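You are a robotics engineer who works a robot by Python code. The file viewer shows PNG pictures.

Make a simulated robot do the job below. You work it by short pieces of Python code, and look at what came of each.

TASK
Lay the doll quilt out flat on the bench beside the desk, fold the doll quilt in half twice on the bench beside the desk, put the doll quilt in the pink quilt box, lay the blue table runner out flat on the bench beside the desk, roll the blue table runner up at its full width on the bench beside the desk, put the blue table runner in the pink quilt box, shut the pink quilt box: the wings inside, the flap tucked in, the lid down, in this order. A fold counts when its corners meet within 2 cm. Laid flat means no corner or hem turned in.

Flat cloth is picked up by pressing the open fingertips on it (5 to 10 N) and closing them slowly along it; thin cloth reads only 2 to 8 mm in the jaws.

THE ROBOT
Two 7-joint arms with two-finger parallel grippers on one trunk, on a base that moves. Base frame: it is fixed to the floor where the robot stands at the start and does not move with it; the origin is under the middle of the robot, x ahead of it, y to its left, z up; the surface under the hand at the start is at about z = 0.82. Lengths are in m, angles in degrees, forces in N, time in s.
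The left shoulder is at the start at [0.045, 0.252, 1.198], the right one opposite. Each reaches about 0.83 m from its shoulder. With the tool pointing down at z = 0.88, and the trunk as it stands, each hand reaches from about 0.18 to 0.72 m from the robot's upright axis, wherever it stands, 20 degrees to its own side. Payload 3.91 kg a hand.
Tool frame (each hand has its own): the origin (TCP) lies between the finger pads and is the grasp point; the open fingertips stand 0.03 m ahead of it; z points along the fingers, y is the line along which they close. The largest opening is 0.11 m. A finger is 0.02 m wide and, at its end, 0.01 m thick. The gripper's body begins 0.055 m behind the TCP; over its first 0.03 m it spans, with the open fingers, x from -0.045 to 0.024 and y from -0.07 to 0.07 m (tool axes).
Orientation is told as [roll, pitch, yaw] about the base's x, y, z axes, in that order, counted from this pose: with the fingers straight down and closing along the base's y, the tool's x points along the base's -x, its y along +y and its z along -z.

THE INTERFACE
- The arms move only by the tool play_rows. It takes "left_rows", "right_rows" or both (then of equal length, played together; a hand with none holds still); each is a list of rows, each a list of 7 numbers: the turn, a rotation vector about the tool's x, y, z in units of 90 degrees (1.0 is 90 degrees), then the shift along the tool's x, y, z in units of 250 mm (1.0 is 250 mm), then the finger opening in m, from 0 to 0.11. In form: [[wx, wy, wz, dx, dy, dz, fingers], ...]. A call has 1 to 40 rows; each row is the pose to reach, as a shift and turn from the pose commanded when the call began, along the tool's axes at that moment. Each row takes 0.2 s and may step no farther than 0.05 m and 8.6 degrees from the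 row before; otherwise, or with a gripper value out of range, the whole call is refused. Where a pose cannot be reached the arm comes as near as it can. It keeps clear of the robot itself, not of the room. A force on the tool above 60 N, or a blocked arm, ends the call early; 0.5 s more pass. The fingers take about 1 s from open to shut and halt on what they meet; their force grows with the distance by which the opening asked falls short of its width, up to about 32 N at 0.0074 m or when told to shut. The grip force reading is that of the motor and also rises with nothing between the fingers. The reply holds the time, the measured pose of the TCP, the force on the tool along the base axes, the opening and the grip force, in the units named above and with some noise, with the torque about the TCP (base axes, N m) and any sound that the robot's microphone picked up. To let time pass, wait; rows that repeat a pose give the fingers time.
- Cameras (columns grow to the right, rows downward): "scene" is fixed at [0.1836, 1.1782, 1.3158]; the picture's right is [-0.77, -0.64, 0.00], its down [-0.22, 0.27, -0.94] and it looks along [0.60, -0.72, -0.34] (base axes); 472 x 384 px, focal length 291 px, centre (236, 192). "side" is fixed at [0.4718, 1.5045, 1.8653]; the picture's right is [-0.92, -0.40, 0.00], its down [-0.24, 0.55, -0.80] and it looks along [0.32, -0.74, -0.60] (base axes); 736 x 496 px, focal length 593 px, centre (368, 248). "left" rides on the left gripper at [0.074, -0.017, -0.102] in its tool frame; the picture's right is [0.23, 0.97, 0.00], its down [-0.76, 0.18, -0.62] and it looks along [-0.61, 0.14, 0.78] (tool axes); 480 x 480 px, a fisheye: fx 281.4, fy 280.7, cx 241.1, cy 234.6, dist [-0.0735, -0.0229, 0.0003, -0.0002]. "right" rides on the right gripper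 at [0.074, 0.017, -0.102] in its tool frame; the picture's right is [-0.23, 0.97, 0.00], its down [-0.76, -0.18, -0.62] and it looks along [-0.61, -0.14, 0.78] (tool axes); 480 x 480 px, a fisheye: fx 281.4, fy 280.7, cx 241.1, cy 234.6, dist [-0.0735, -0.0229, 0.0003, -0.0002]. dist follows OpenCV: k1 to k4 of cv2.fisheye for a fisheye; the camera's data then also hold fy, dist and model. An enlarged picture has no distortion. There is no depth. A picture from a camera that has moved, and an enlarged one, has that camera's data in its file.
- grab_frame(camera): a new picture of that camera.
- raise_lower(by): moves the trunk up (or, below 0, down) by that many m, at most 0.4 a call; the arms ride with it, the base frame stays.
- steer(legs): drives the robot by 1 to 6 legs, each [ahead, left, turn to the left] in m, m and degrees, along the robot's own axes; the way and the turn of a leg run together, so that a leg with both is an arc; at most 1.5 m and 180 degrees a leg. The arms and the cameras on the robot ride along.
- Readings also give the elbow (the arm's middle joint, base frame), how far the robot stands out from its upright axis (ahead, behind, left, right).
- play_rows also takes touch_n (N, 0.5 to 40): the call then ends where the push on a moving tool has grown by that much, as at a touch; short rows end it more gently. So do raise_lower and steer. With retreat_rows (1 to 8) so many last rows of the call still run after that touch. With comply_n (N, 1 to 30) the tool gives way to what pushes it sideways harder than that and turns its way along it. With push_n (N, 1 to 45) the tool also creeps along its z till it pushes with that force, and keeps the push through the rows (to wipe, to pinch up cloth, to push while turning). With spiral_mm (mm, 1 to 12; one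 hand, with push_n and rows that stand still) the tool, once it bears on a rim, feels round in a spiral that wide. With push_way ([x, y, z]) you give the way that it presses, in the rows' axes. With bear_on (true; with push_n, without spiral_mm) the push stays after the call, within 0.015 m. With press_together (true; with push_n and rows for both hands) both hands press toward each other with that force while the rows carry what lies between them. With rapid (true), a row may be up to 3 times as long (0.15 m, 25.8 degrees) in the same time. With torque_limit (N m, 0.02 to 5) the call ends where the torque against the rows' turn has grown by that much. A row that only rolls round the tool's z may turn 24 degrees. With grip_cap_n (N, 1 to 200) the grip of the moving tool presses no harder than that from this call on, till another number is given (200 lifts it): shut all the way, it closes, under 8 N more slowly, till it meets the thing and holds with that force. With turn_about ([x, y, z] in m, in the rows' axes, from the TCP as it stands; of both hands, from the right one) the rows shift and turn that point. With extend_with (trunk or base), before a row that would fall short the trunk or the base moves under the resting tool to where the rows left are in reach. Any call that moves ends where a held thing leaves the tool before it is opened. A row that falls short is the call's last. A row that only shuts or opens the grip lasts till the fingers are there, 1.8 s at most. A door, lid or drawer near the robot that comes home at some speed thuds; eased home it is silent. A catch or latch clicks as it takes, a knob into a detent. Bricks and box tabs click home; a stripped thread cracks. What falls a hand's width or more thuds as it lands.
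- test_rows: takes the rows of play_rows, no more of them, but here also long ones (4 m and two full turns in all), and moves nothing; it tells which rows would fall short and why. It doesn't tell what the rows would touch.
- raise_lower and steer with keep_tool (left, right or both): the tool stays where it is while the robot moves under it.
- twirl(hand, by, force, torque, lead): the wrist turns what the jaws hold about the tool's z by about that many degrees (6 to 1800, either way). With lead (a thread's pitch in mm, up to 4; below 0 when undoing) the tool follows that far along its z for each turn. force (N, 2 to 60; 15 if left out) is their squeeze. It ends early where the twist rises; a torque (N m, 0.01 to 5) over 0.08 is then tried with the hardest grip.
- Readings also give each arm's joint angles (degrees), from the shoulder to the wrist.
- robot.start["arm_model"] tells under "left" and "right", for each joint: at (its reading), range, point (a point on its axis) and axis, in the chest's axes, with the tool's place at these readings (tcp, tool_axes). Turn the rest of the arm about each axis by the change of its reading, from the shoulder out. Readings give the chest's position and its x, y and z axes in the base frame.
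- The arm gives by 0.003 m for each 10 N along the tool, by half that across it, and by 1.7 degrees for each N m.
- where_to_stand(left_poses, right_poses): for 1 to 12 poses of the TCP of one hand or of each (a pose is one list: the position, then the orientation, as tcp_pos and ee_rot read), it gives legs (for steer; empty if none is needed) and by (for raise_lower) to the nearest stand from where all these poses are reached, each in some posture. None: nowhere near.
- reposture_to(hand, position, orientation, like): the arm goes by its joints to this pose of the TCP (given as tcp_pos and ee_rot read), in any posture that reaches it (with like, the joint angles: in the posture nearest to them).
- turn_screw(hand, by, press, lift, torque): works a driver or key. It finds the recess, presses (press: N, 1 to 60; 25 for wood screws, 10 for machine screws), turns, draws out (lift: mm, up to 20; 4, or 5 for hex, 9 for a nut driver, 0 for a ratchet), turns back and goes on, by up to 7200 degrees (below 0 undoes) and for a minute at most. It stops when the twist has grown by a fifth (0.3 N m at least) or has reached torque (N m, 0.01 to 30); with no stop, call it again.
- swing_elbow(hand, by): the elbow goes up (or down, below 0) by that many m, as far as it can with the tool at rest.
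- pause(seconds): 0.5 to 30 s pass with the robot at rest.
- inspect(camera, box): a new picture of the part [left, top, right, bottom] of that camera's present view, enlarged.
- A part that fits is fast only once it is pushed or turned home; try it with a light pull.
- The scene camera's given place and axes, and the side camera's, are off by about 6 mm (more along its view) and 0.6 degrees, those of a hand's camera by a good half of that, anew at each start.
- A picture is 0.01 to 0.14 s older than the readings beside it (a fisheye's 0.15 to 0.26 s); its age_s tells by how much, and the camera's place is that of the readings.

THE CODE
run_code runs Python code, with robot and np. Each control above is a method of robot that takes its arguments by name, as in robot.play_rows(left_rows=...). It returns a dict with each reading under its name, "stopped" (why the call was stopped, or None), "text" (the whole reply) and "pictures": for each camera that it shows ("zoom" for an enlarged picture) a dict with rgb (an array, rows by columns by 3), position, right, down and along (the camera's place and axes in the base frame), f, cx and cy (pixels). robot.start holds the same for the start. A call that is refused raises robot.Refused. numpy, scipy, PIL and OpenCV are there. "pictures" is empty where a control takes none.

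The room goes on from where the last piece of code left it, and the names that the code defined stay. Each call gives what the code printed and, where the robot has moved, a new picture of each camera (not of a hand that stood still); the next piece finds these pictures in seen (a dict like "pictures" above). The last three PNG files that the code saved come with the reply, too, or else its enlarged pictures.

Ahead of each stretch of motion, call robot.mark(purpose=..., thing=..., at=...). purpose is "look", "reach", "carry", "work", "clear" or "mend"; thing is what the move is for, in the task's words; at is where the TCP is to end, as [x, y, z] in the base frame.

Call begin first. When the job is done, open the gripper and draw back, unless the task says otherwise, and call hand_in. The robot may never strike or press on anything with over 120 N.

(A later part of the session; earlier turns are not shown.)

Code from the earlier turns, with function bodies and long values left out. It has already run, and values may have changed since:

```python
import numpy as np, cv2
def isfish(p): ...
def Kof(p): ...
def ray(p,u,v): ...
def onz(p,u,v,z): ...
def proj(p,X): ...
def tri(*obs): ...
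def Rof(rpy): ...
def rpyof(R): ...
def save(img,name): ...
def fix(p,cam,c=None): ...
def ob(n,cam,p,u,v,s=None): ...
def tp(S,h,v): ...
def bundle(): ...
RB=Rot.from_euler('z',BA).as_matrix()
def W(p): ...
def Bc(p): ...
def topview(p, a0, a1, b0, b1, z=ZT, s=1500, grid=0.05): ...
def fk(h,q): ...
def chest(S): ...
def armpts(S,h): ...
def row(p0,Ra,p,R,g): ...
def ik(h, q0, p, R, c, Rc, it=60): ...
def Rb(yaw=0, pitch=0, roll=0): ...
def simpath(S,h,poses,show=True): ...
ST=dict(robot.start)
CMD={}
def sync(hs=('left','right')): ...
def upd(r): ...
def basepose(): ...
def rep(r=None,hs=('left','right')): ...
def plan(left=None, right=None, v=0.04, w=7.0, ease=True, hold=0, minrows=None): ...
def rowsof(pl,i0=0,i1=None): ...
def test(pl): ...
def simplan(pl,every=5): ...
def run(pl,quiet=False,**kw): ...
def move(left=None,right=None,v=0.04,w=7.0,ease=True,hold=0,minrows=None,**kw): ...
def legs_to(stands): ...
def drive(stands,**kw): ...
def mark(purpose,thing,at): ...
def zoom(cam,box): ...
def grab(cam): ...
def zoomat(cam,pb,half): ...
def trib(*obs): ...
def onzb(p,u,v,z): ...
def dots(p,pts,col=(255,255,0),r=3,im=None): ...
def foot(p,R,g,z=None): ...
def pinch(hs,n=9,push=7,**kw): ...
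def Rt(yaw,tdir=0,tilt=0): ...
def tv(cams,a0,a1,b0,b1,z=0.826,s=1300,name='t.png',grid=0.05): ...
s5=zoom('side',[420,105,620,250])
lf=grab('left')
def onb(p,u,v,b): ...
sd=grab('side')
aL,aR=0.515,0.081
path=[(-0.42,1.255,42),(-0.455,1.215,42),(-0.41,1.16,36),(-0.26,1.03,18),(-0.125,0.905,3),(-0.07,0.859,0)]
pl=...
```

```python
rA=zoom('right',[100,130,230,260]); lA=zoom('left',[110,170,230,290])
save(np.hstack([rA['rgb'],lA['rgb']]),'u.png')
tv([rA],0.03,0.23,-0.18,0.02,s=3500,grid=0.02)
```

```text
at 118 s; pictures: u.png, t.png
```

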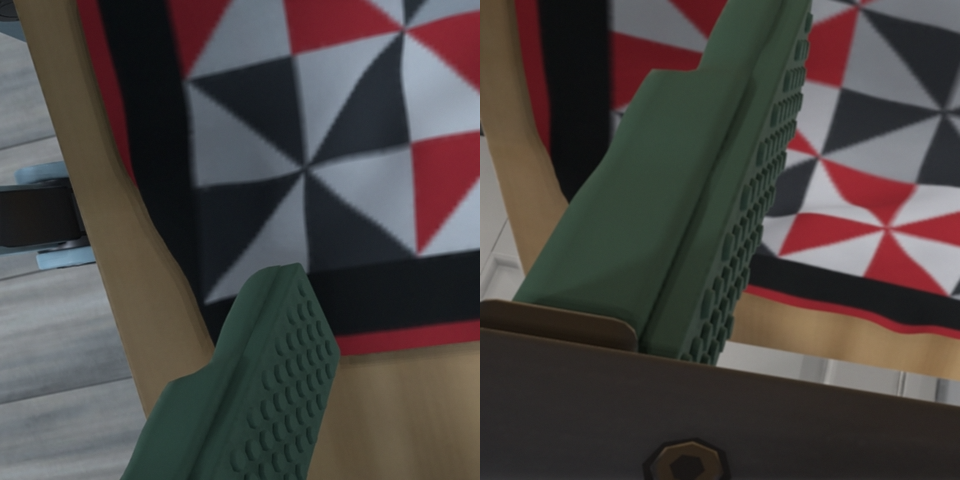

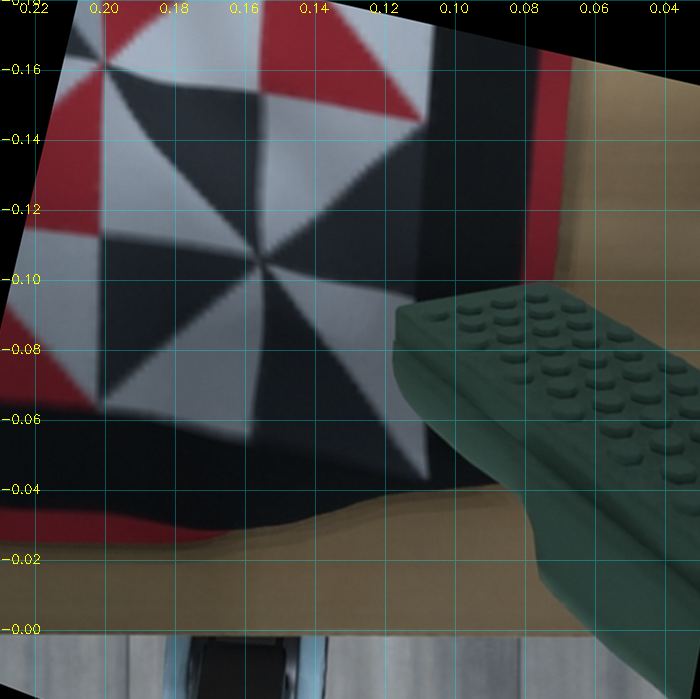

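```python
mark('mend','doll quilt',[0.075,-0.385,0.853])
r=robot.raise_lower(by=-0.11); upd(r); sync(); rep(r); print(ST['chest axes'],ST['trunk travel left (down, up)'])
pl=plan(right=[([0.082,-0.34,0.90],Rt(-180,-90,5),0.0),([0.082,-0.345,0.864],Rt(-180,-90,5),0.0)],left=[([0.50,-0.33,0.98],Rt(-170,180,15),0.06),([0.505,-0.35,0.98],Rt(-165,180,15),0.06)],v=0.03)
test(pl)
for b_ in(-0.38,-0.40,-0.42):
    print(b_,test(plan(right=[([0.07,b_,0.853],Rt(-180),0.05)],left=[([0.51,b_,0.853],Rt(-180),0.05)])))
```

```text
>> stops so far 1
t 120.0 base [  0.306   0.302 -89.958] chest [0.3977, 0.6245, 1.0876] out [0.567, 0.308, 0.504, 0.568]
  left p [ 0.4708 -0.2101  0.958 ] z [-0.25  0.   -0.97] y [-0. -1. -0.] F [-0.2  0.1  0.5] w 0.0599 gf 0.1 elb [ 0.73 -0.05  0.99] q [  99   35  -48  104   85 -108  -28]
  right p [ 0.0996 -0.2105  0.9635] z [ 0.43 -0.01 -0.9 ] y [-0. -1.  0.] F [-0.3  0.1  0.1] w 0.0602 gf 0.1 elb [-0.19 -0.    1.02] q [104  50 -56 105 -81  92 -36]
[[0.3336, -0.7869, -0.5191], [0.9207, 0.3903, -0.0001], [0.2027, -0.4779, 0.8547]] [-0.342, 0.173]
9 rows: every row is in reach
8 rows: every row is in reach
-0.38 True
8 rows: every row is in reach
-0.4 True
8 rows: left hand would fall short: row 8 (row 8: the arm is stretched; short by 0.007 m and 0.0 degrees; the last pose is in reach with the trunk moved by -0.05 m; with extend_with the robot looks for a place from which the rows are in reach)
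right hand would fall short: row 8 (row 8: the arm is stretched; short by 0.004 m and 0.0 degrees; the last pose is in reach with the trunk moved by -0.05 m; with extend_with the robot looks for a place from which the rows are in reach)
-0.42 False
at 120 s; pictures: scene, right, left, side
```

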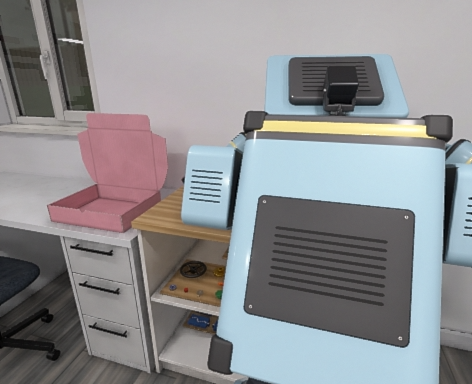

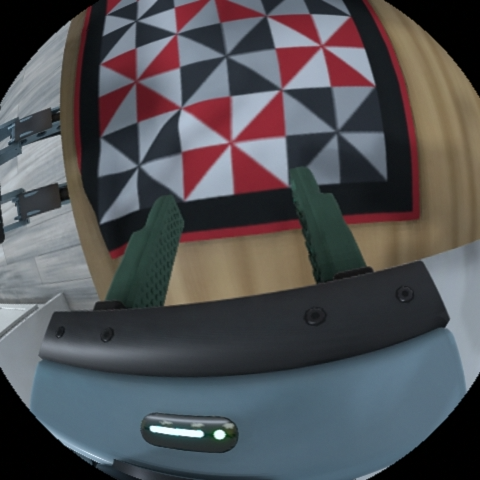

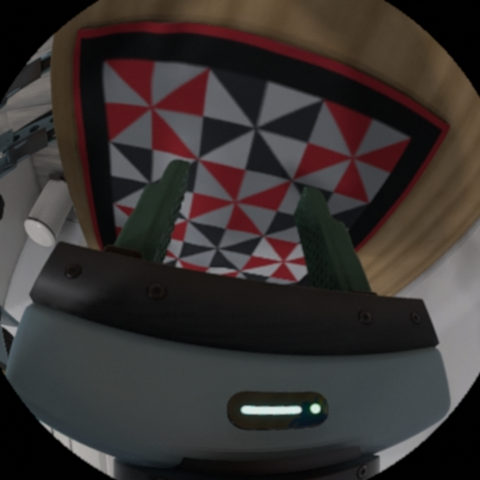

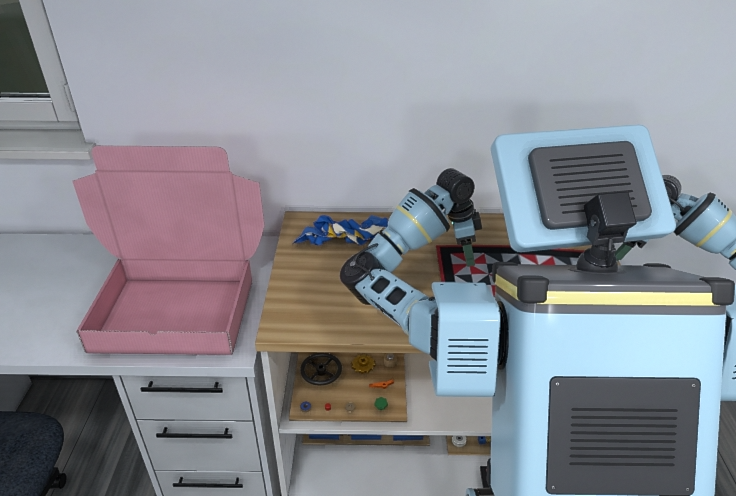

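```python
mark('mend','doll quilt',[0.075,-0.35,0.853])
r=move(right=[([0.084,-0.305,0.885],Rt(-180,0,4),0.0),([0.082,-0.315,0.860],Rt(-180),0.0)],v=[0.03,0.012],quiet=True)
r=move(right=[([0.082,-0.315,0.856],None,0.0),([0.076,-0.350,0.856],None,0.0)],v=0.008,minrows=[3,1],push_n=4)
rA=zoom('right',[0,130,160,290])
tv(['left','right'],0.0,0.6,-0.47,0.03,s=1250); save(rA['rgb'],'u.png')
```

```text
>> right joints allow a turn about the tool's z of [230.0, -110.0]
  >> stops so far 1
t 124.7 base [  0.306   0.302 -89.958] chest [0.3977, 0.6248, 1.0877] out [0.705, 0.309, 0.504, 0.452]
  right p [ 0.0758 -0.3473  0.8544] z [-0.  0. -1.] y [ 0. -1. -0.] F [0.8 2.6 3.4] w 0.0001 gf 24.7 elb [-0.07 -0.08  1.03] q [ 110   27  -73   63 -104   95  -56]
   (10 rows, wall 7s)
at 125 s; pictures: scene, right, side, t.png, u.png
```

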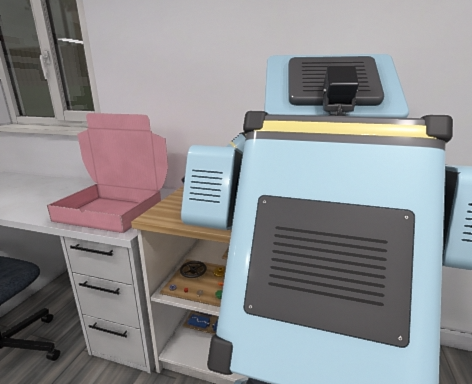

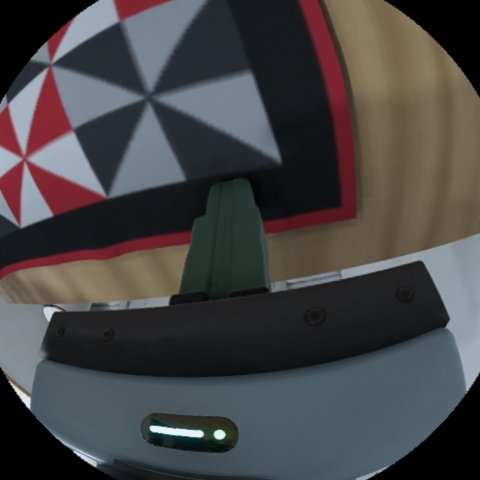

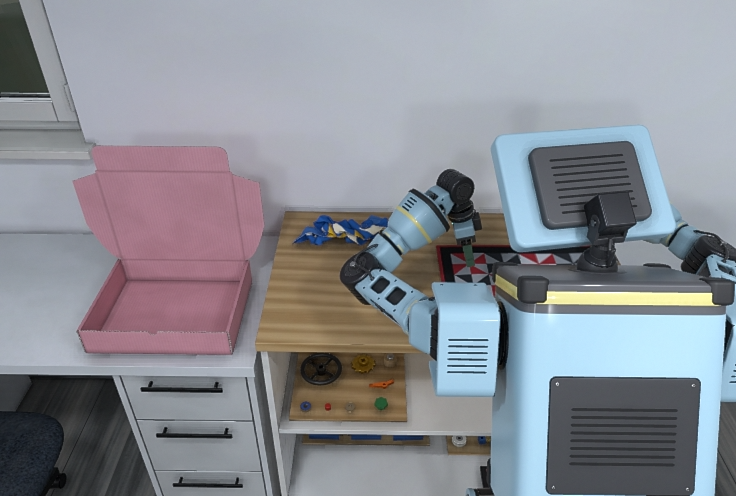

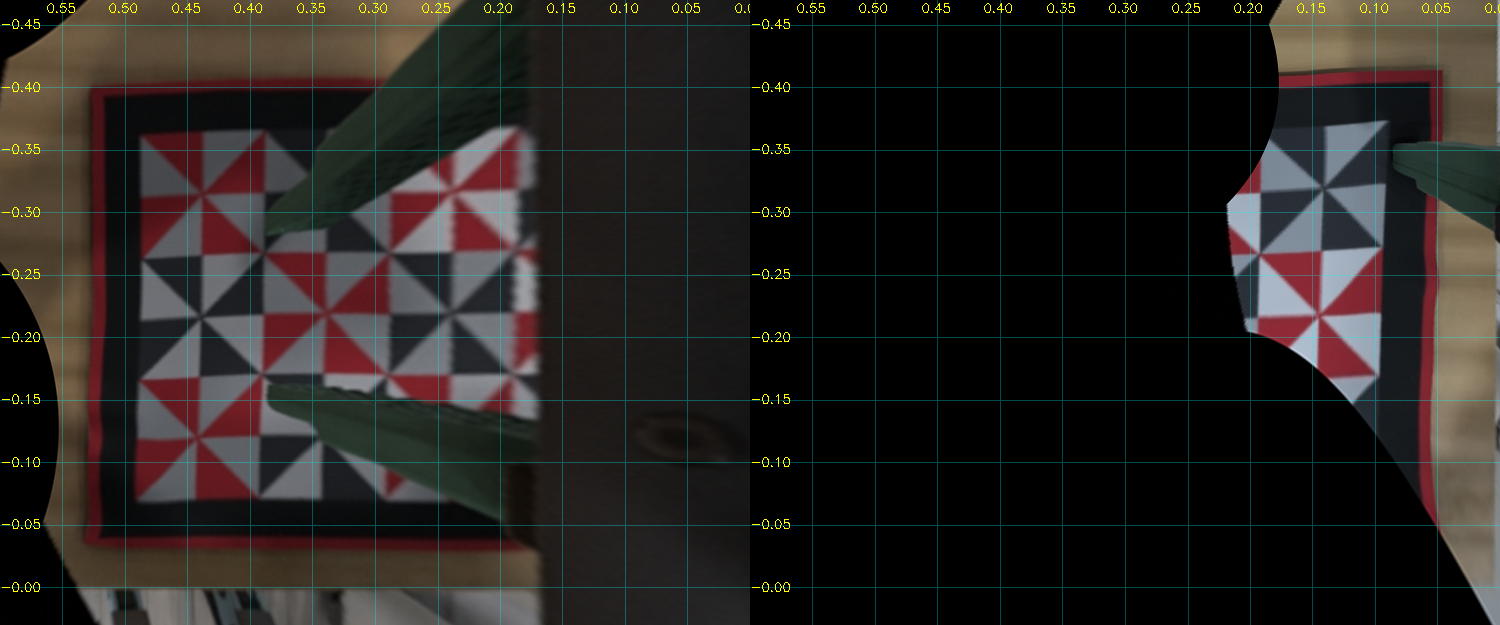

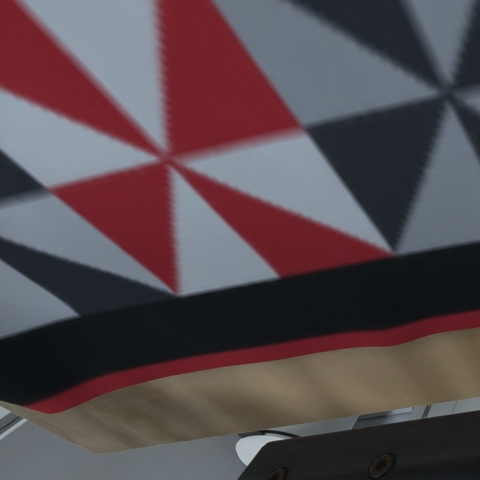

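```python
mark('mend','doll quilt',[0.07,-0.14,0.93])
r=move(right=[([0.076,-0.345,0.885],None,0.02),([0.065,-0.16,0.93],Rt(-180,0,8),0.05)],v=0.035)
rA=zoom('right',[20,90,220,290])
tv(['right'],0.0,0.25,-0.22,0.03,s=2800,grid=0.02); save(rA['rgb'],'u.png')
```

```text
>> right joints allow a turn about the tool's z of [200.0, -140.0]
  >> stops so far 1
t 127.5 base [  0.306   0.302 -89.958] chest [0.3978, 0.6243, 1.0876] out [0.567, 0.308, 0.504, 0.581]
  right p [ 0.0664 -0.1613  0.9278] z [ 0.14  0.01 -0.99] y [ 0.   -1.   -0.01] F [-0.3  0.   0. ] w 0.0501 gf 0.0 elb [-0.2   0.01  1.03] q [104  54 -62 116 -89 100 -30]
   (9 rows, wall 4s)
at 127 s; pictures: scene, right, side, t.png, u.png
```

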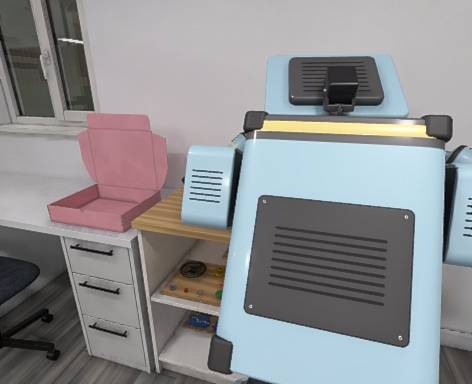

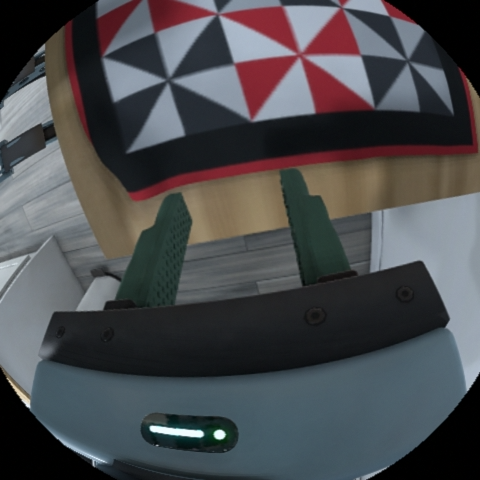

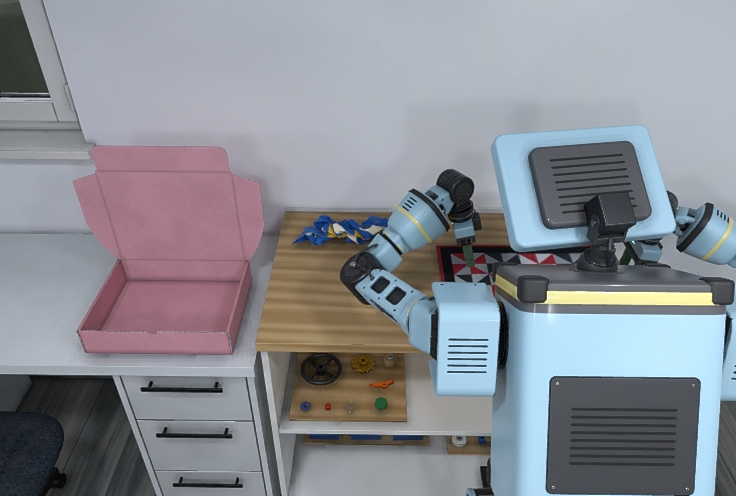

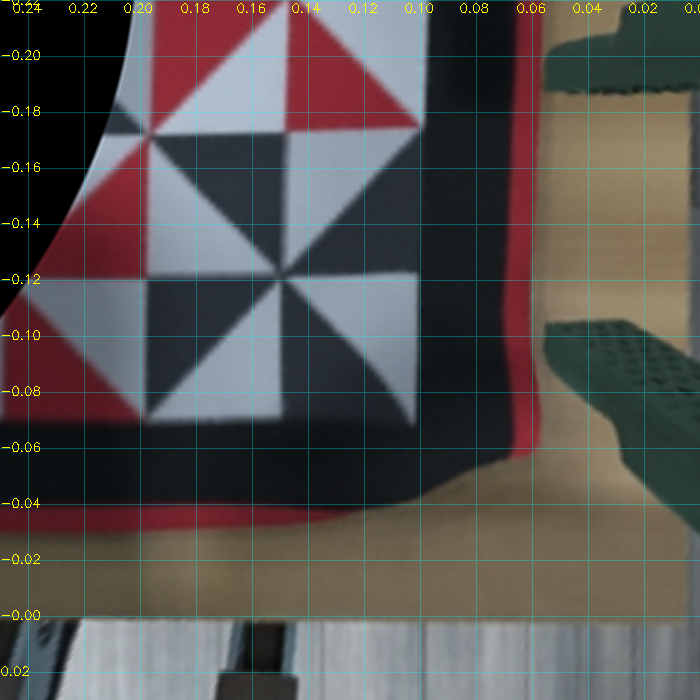

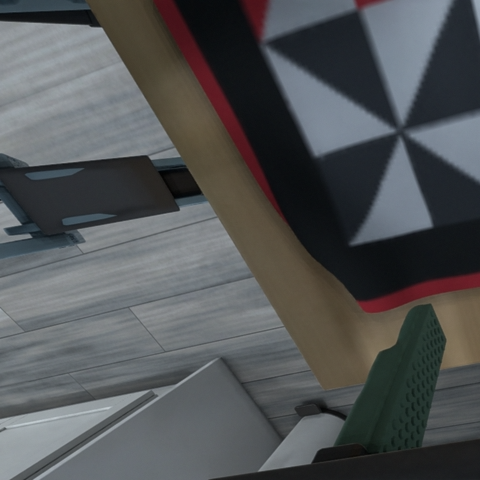

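```python
mark('mend','doll quilt',[0.087,-0.195,0.853])
r=move(right=[([0.079,-0.163,0.885],Rt(-180,0,3),0.0),([0.079,-0.165,0.860],Rt(-180),0.0)],v=[0.02,0.012],quiet=True)
r=move(right=[([0.079,-0.165,0.856],None,0.0),([0.086,-0.196,0.856],None,0.0)],v=0.008,minrows=[3,1],push_n=4)
rA=zoom('right',[0,110,200,310])
tv(['right'],0.0,0.25,-0.22,0.03,s=2800,grid=0.02); save(rA['rgb'],'u.png')
```

```text
>> right joints allow a turn about the tool's z of [200.0, -140.0]
  >> stops so far 1
t 131.3 base [  0.306   0.302 -89.958] chest [0.3977, 0.6247, 1.0877] out [0.567, 0.308, 0.504, 0.541]
  right p [ 0.0857 -0.1959  0.8546] z [ 0.01 -0.   -1.  ] y [ 0. -1.  0.] F [0.4 0.9 3.8] w 0.0001 gf 25.5 elb [-0.16 -0.02  1.  ] q [ 101   45  -70  108 -102  100  -30]
   (9 rows, wall 5s)
at 131 s; pictures: scene, right, side, t.png, u.png
```

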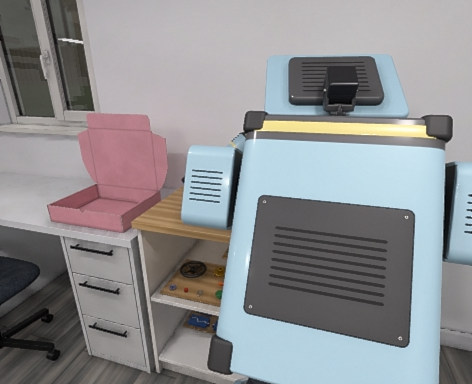

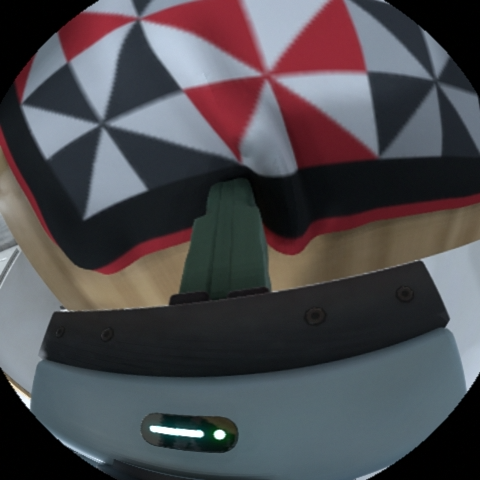

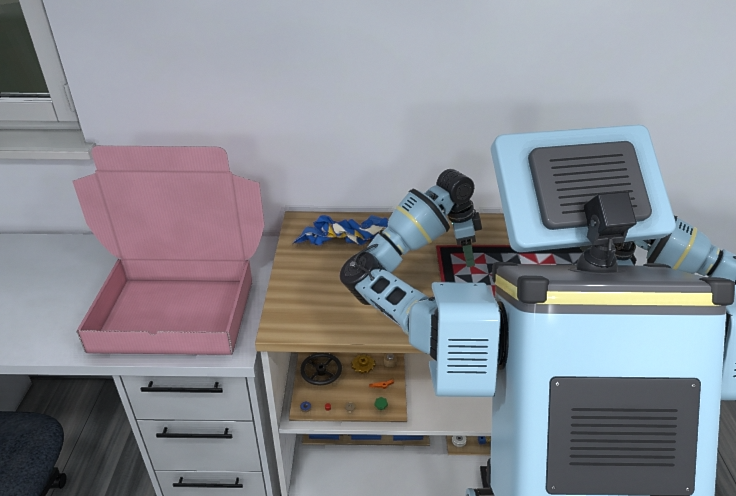

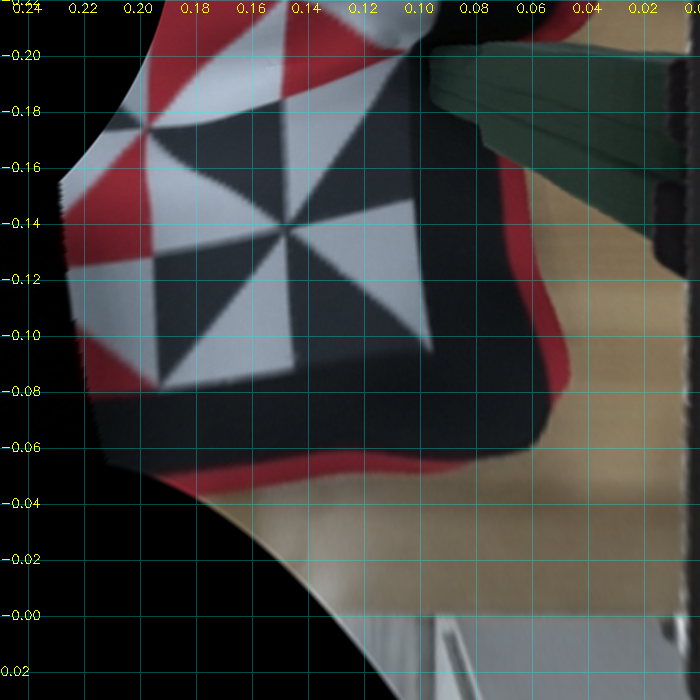

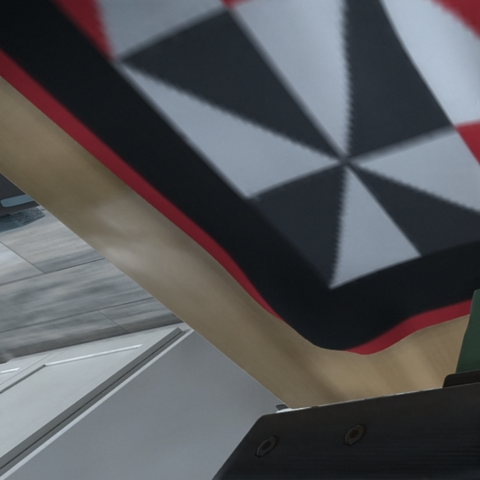

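```python
p=Bc(CMD['right'][0])
r=move(right=[(p+[0.009,-0.019,0],None,0.0)],v=0.007,push_n=4)
rA=zoom('right',[0,110,200,310])
tv(['right'],0.0,0.25,-0.25,0.0,s=2800,grid=0.02)
```

```text
>> right joints allow a turn about the tool's z of [210.0, -140.0]
  >> stops so far 1
t 132.9 base [  0.306   0.302 -89.958] chest [0.3976, 0.6248, 1.0877] out [0.572, 0.308, 0.504, 0.528]
  right p [ 0.0953 -0.2155  0.8533] z [ 0.01 -0.   -1.  ] y [ 0. -1.  0.] F [-0.1  1.3  4.8] w 0.0001 gf 25.0 elb [-0.15 -0.03  1.  ] q [ 102   42  -70  103 -103  100  -32]
   (6 rows, wall 3s)
at 133 s; pictures: scene, right, side, t.png
```

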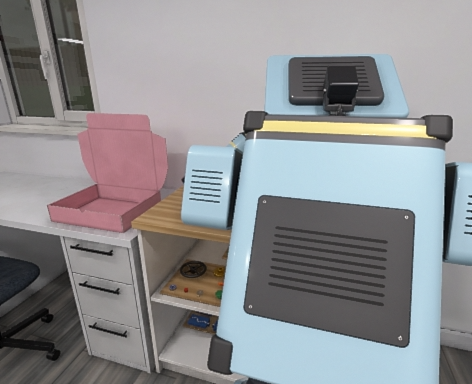

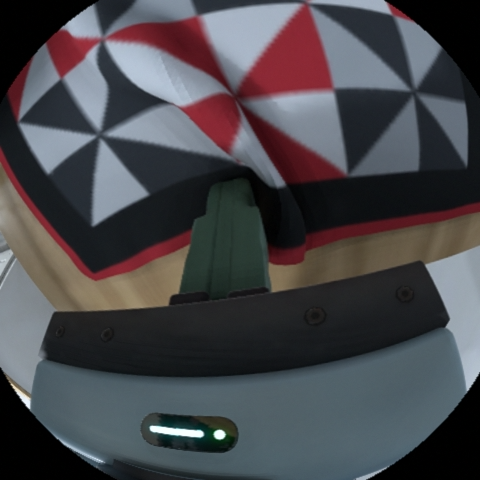

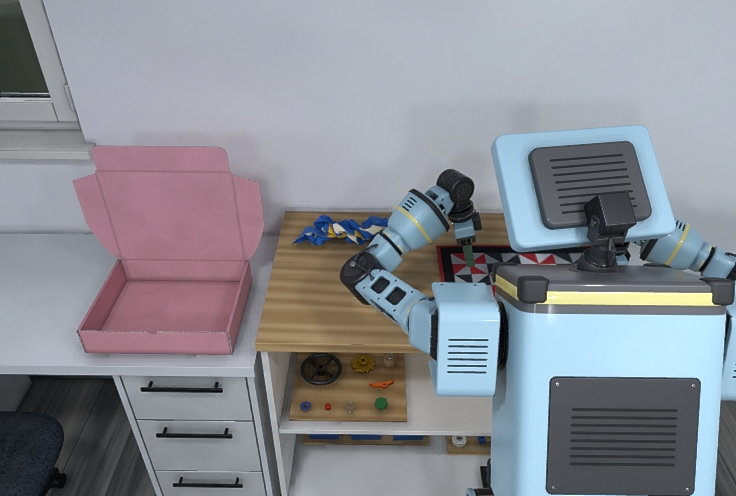

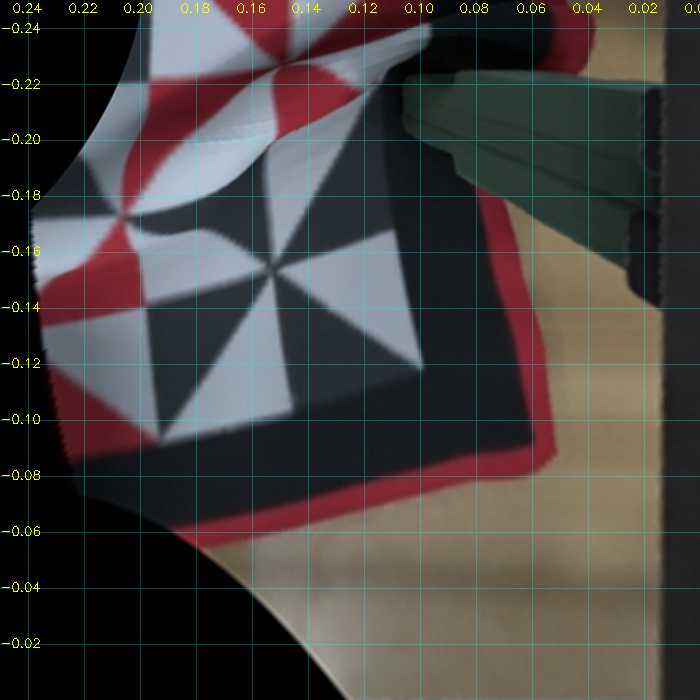

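```python
save(zoom('right',[60,220,150,310])['rgb'],'u.png')
p=Bc(CMD['right'][0])
mark('mend','doll quilt',[0.07,-0.05,0.854])
r=move(right=[(p+[0,0.003,0.025],None,0.0),([0.072,-0.115,0.885],None,0.0)],v=0.025)
tv(['right'],0.0,0.25,-0.25,0.0,s=2800,grid=0.02)
```

```text
>> right joints allow a turn about the tool's z of [190.0, -150.0]
  >> stops so far 1
t 135.0 base [  0.306   0.302 -89.958] chest [0.3977, 0.6244, 1.0876] out [0.567, 0.308, 0.504, 0.577]
  right p [ 0.0721 -0.116   0.8835] z [ 0. -0. -1.] y [ 0. -1.  0.] F [0.4 0.2 0. ] w 0.0001 gf 25.4 elb [-0.2   0.02  1.01] q [100  54 -66 126 -96 103 -21]
   (8 rows, wall 4s)
at 135 s; pictures: scene, right, side, u.png, t.png
```

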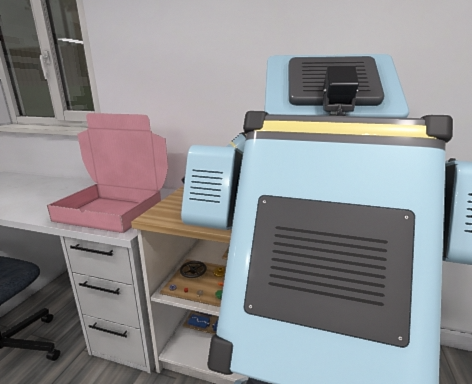

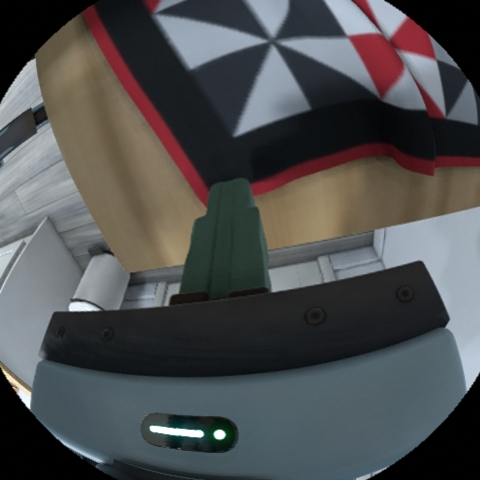

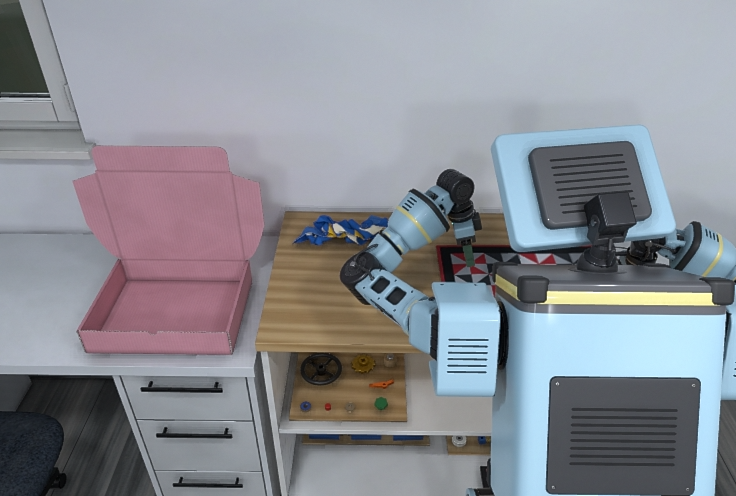

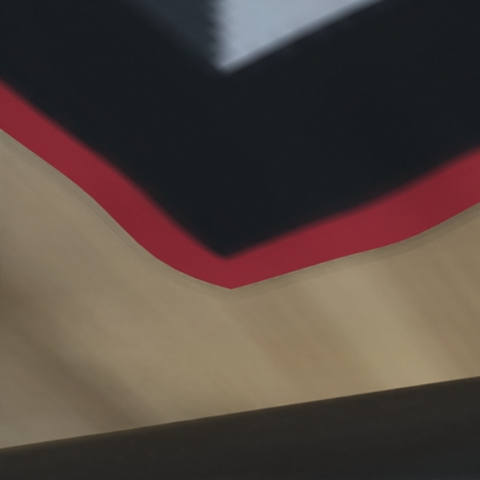

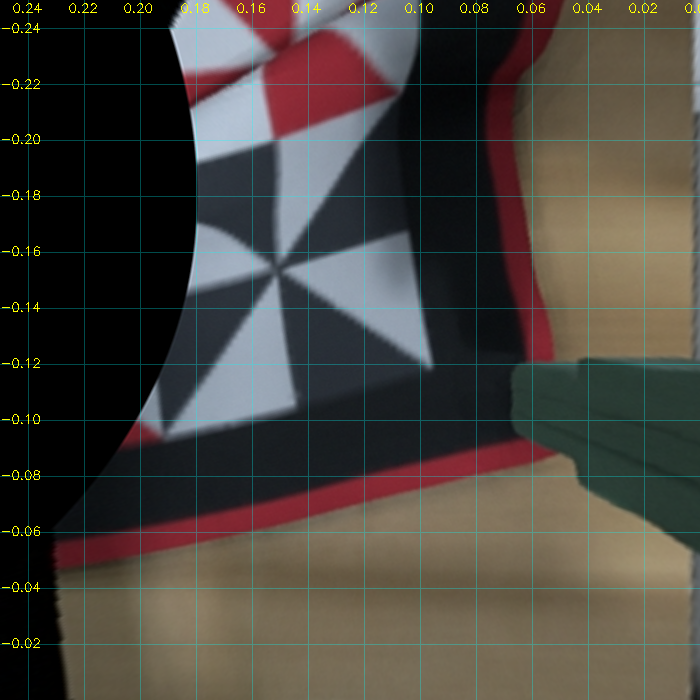

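```python
r=move(right=[([0.060,-0.102,0.860],None,0.0)],v=0.015,quiet=True)
r=move(right=[([0.060,-0.102,0.856],None,0.0),([0.064,-0.046,0.856],None,0.0)],v=0.011,minrows=[2,1],push_n=4,quiet=True)
mark('reach','doll quilt',[0.06,-0.395,0.853])
r=move(right=[([0.064,-0.048,0.89],None,0.01),([0.08,-0.21,1.0],Rt(-180,0,20),0.05)],v=0.035)
tv(['left','right'],0.0,0.6,-0.47,0.03,s=1250)
```

```text
>> right joints allow a turn about the tool's z of [210.0, -130.0]
  >> stops so far 1
t 141.2 base [  0.306   0.302 -89.958] chest [0.3978, 0.6246, 1.0886] out [0.568, 0.308, 0.504, 0.563]
  right p [ 0.078  -0.211   0.9991] z [ 0.34  0.   -0.94] y [ 0. -1. -0.] F [ 0.3 -0.1  0.3] w 0.0502 gf 0.1 elb [-0.17 -0.01  1.04] q [108  48 -54 102 -81 102 -36]
   (9 rows, wall 3s)
at 141 s; pictures: scene, right, side, t.png
```

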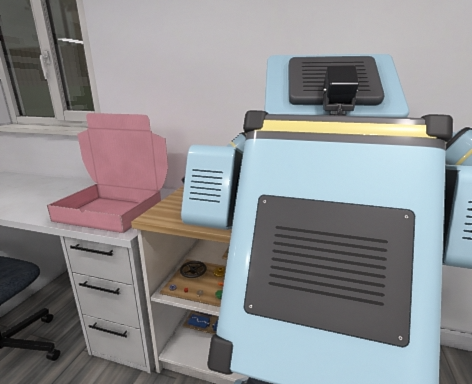

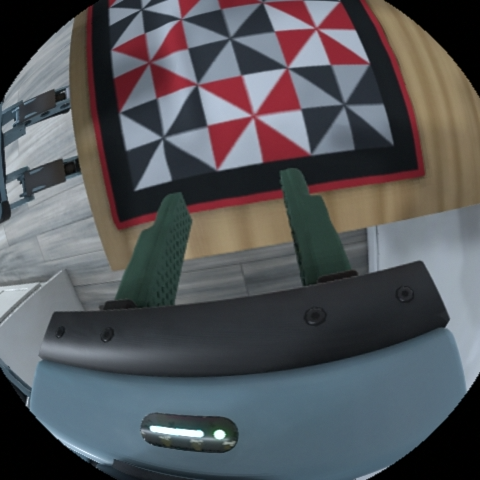

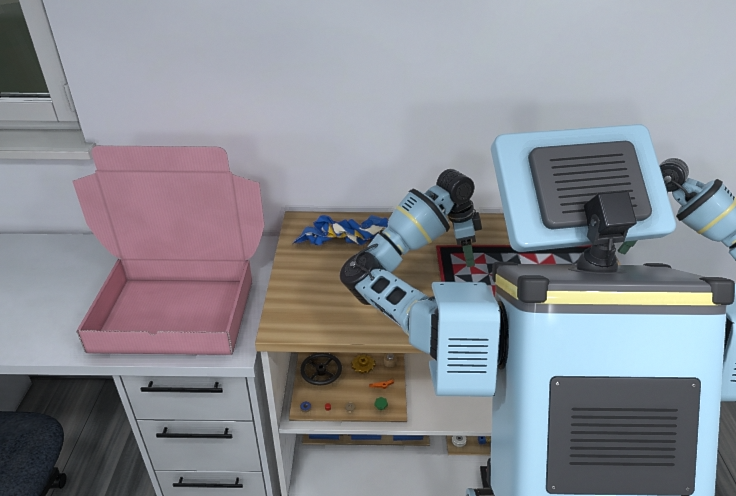

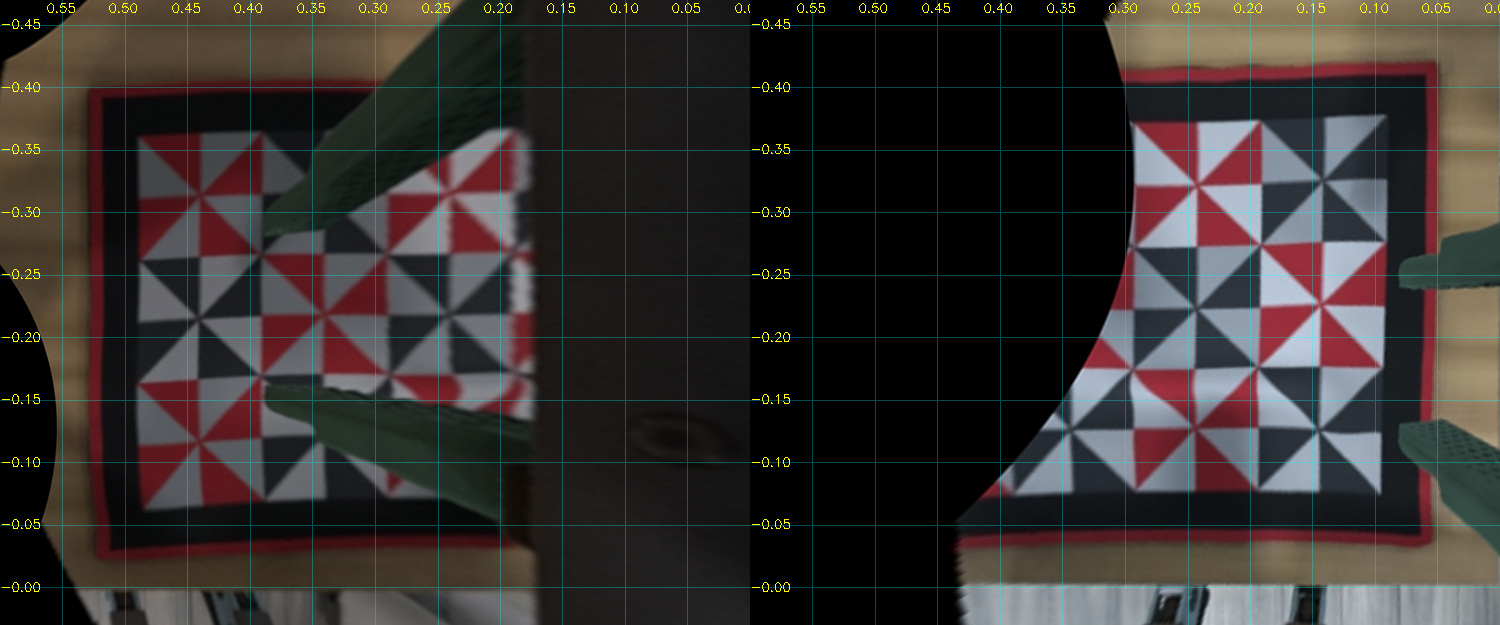

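```python
rz=zoom('right',[70,0,270,200]); lz=zoom('left',[80,130,260,310])
save(np.hstack([rz['rgb'],lz['rgb']]),'u.png')
tv([lz,rz],0.14,0.36,-0.24,-0.02,s=3200,grid=0.02)
```

```text
at 141 s; pictures: u.png, t.png
```

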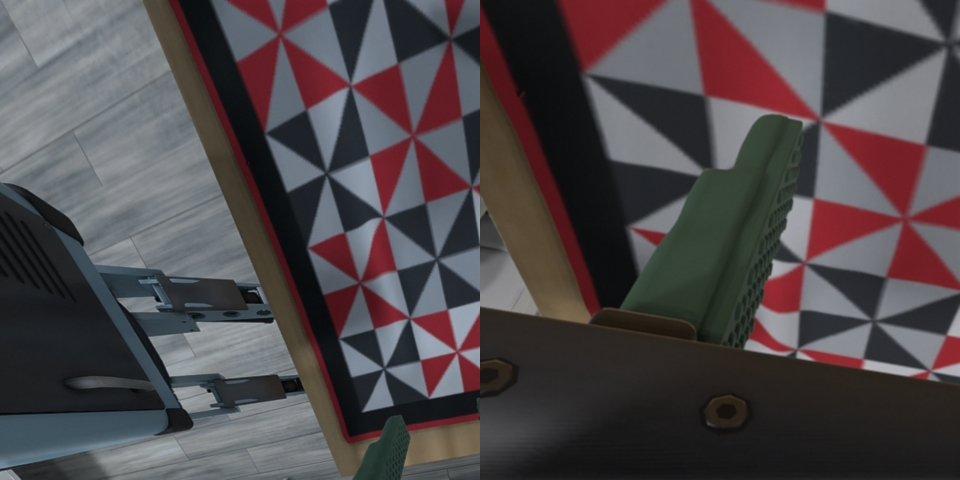

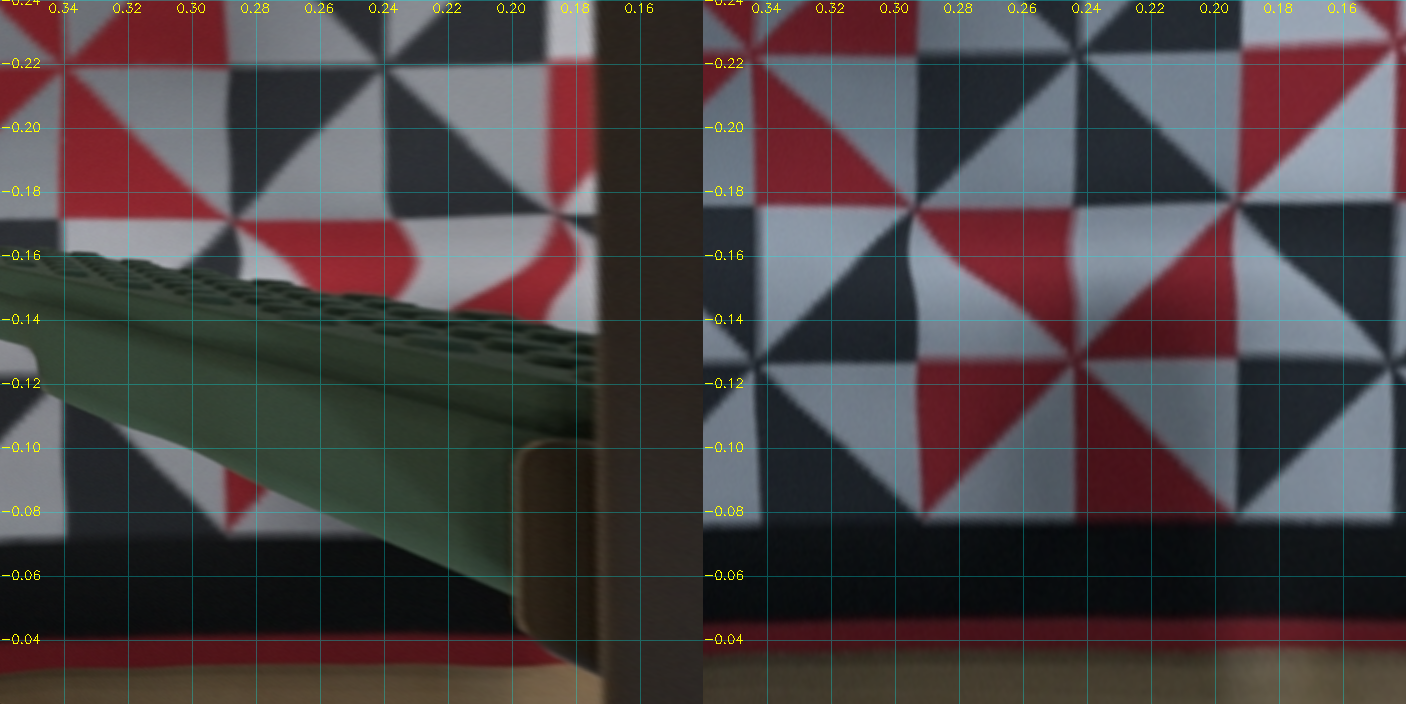

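```python
def raw(cam): return robot.grab_frame(camera=cam)['pictures'][cam]
VIEWS=[('left',raw('left')),('right',raw('right'))]
mark('reach','doll quilt',[0.515,-0.38,0.853])
pl=plan(left=[([0.513,-0.365,0.90],Rt(-180),0.046)],right=[([0.063,-0.385,0.90],Rt(-180),0.046)],v=0.035)
if test(pl): r=run(pl)
VIEWS+=[('left',raw('left')),('right',raw('right'))]
tv(['left'],0.42,0.6,-0.45,-0.27,s=3500,grid=0.02); tv(['right'],0.0,0.18,-0.45,-0.27,s=3500,grid=0.02,name='u.png')
```

```text
8 rows: every row is in reach
  >> left joints allow a turn about the tool's z of [110.0, -240.0]
  >> right joints allow a turn about the tool's z of [240.0, -100.0]
  >> stops so far 1
t 143.3 base [  0.306   0.302 -89.958] chest [0.3972, 0.6251, 1.0903] out [0.741, 0.308, 0.423, 0.417]
  left p [ 0.513  -0.3649  0.8989] z [-0.01  0.   -1.  ] y [ 0. -1. -0.] F [-0.4 -0.9 -0.1] w 0.0462 gf 0.0 elb [ 0.65 -0.09  1.04] q [ 112   21  -68   56   73 -100  -58]
  right p [ 0.0609 -0.3841  0.9   ] z [-0.01  0.   -1.  ] y [ 0. -1. -0.] F [-0.5 -0.4  0.4] w 0.0464 gf 0.0 elb [-0.04 -0.1   1.05] q [ 115   20  -71   47 -106   98  -66]
   (8 rows, wall 2s)
at 143 s; pictures: scene, right, left, side, t.png, u.png
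```

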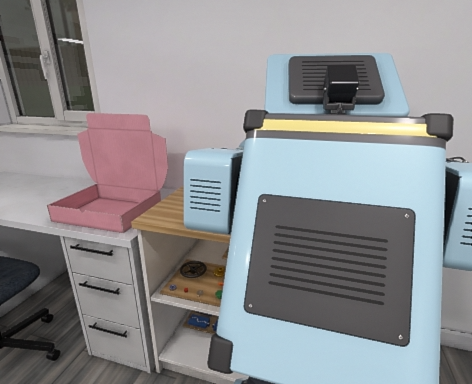

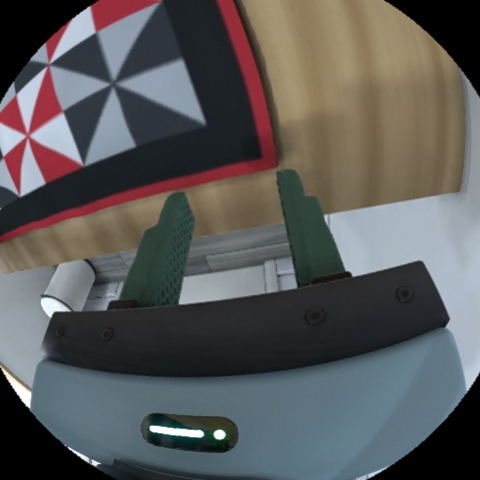

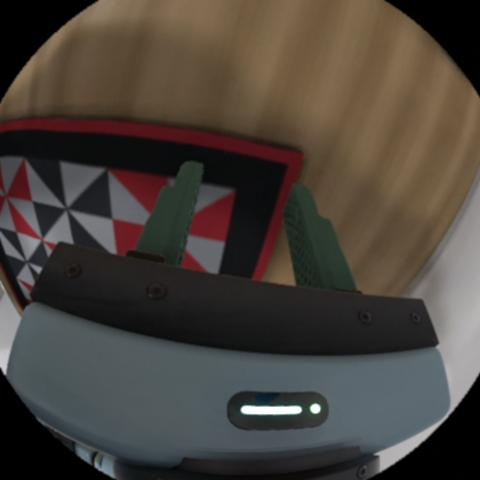

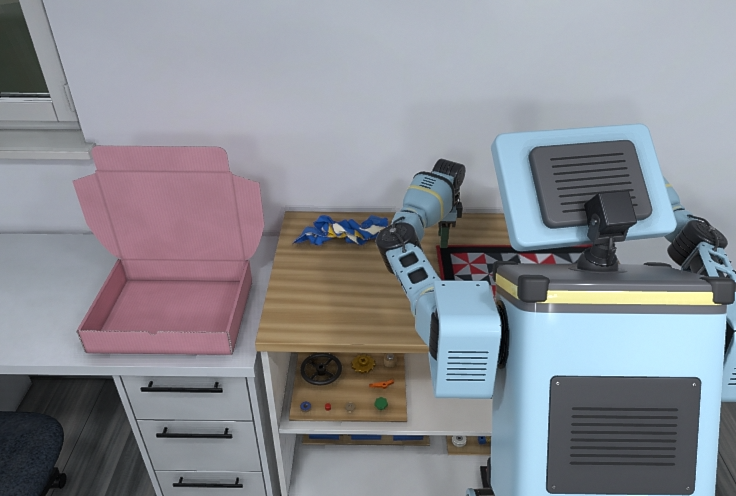

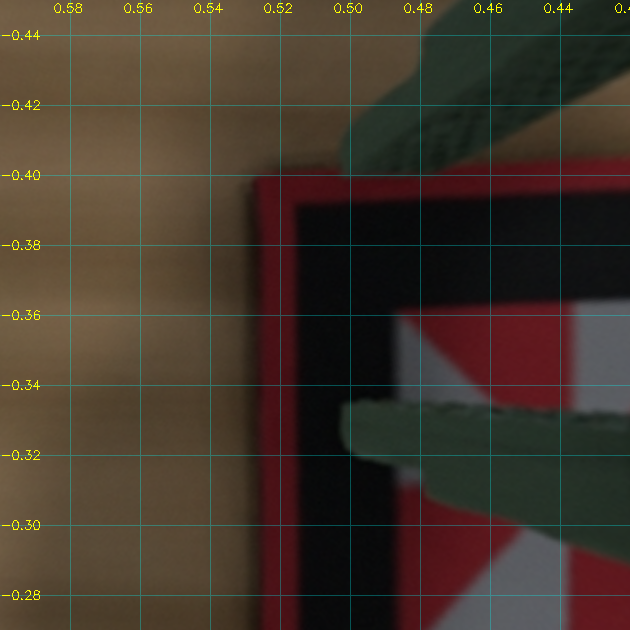

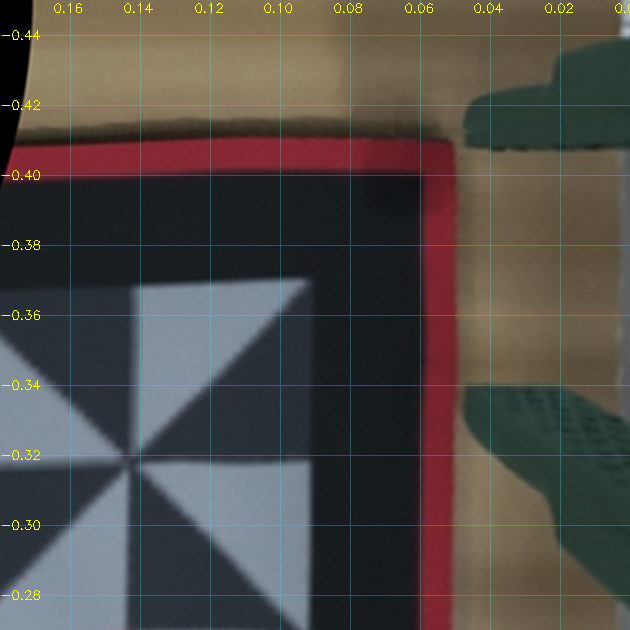

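```python
def junctions(cam,p,guess):
    q=fix(p,cam); out={}
    for n,(a_,b_) in guess.items():
        im=topview(q,a_-0.03,a_+0.03,b_-0.03,b_+0.03,0.826,2000,0)
        g=im[...,1].astype(np.float32); g=cv2.GaussianBlur(g,(0,0),1.0)
        best=None
        # point-symmetry + 4-fold pattern score
        th=np.linspace(0,2*np.pi,64,endpoint=False); rr=np.array([10,16,22,28])
        ys,xs=np.mgrid[36:85,36:85]
        sc=np.zeros(xs.shape,complex); var=np.zeros(xs.shape)
        for r_ in rr:
            v=np.stack([cv2.remap(g,(xs+r_*np.cos(t)).astype(np.float32),(ys+r_*np.sin(t)).astype(np.float32),cv2.INTER_LINEAR) for t in th])
            v-=v.mean(0); sc+=np.tensordot(np.sin(4*th),v,1); var+=(v**2).sum(0)
        s=np.abs(sc)/np.sqrt(var*128+1e-6); j=np.unravel_index(s.argmax(),s.shape)
        if s[j]<0.85 or min(j)==0 or max(j)==48: continue
        dy=(s[j[0]-1,j[1]]-s[j[0]+1,j[1]])/(2*(s[j[0]-1,j[1]]-2*s[j]+s[j[0]+1,j[1]])); dx=(s[j[0],j[1]-1]-s[j[0],j[1]+1])/(2*(s[j[0],j[1]-1]-2*s[j]+s[j[0],j[1]+1]))
        A_=a_+0.03-(xs[j]+dx)/2000; B_=b_-0.03+(ys[j]+dy)/2000
        out[n]=(proj(q,W([A_,B_,0.826])),A_,B_)
    return out
guess={}
for i in range(7):
    for j in range(5):
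        if i%2==j%2: guess['J%d%d'%(i,j)]=(0.142+0.0495*i,-0.319+0.0495*j)
J=[junctions(c,p,guess) for c,p in VIEWS]
for n in guess:
    print(n,[('%.4f %.4f'%j[n][1:]) if n in j else '-' for j in J])
```

```text
J00 ['-', '0.1415 -0.3259', '-', '0.1427 -0.3181']
J02 ['-', '0.1433 -0.2265', '-', '0.1448 -0.2189']
J04 ['-', '0.1450 -0.1260', '-', '-']
J11 ['-', '0.1918 -0.2741', '-', '0.1933 -0.2670']
J13 ['-', '0.1944 -0.1764', '-', '-']
J20 ['0.2402 -0.3156', '0.2422 -0.3219', '-', '-']
J22 ['0.2411 -0.2184', '0.2430 -0.2234', '-', '-']
J24 ['-', '0.2439 -0.1277', '-', '-']
J31 ['0.2910 -0.2667', '-', '-', '-']
J33 ['0.2879 -0.1706', '0.2949 -0.1748', '-', '-']
J40 ['-', '-', '-', '-']
J42 ['0.3410 -0.2186', '-', '-', '-']
J44 ['-', '0.3436 -0.1265', '0.3387 -0.1205', '-']
J51 ['0.3913 -0.2666', '-', '-', '-']
J53 ['0.3916 -0.1695', '-', '0.3886 -0.1681', '-']
J60 ['0.4402 -0.3138', '-', '-', '-']
J62 ['0.4411 -0.2153', '-', '0.4384 -0.2145', '-']
J64 ['0.4407 -0.1169', '-', '0.4383 -0.1162', '-']
at 143 s; pictures: none, as the robot has not moved
```

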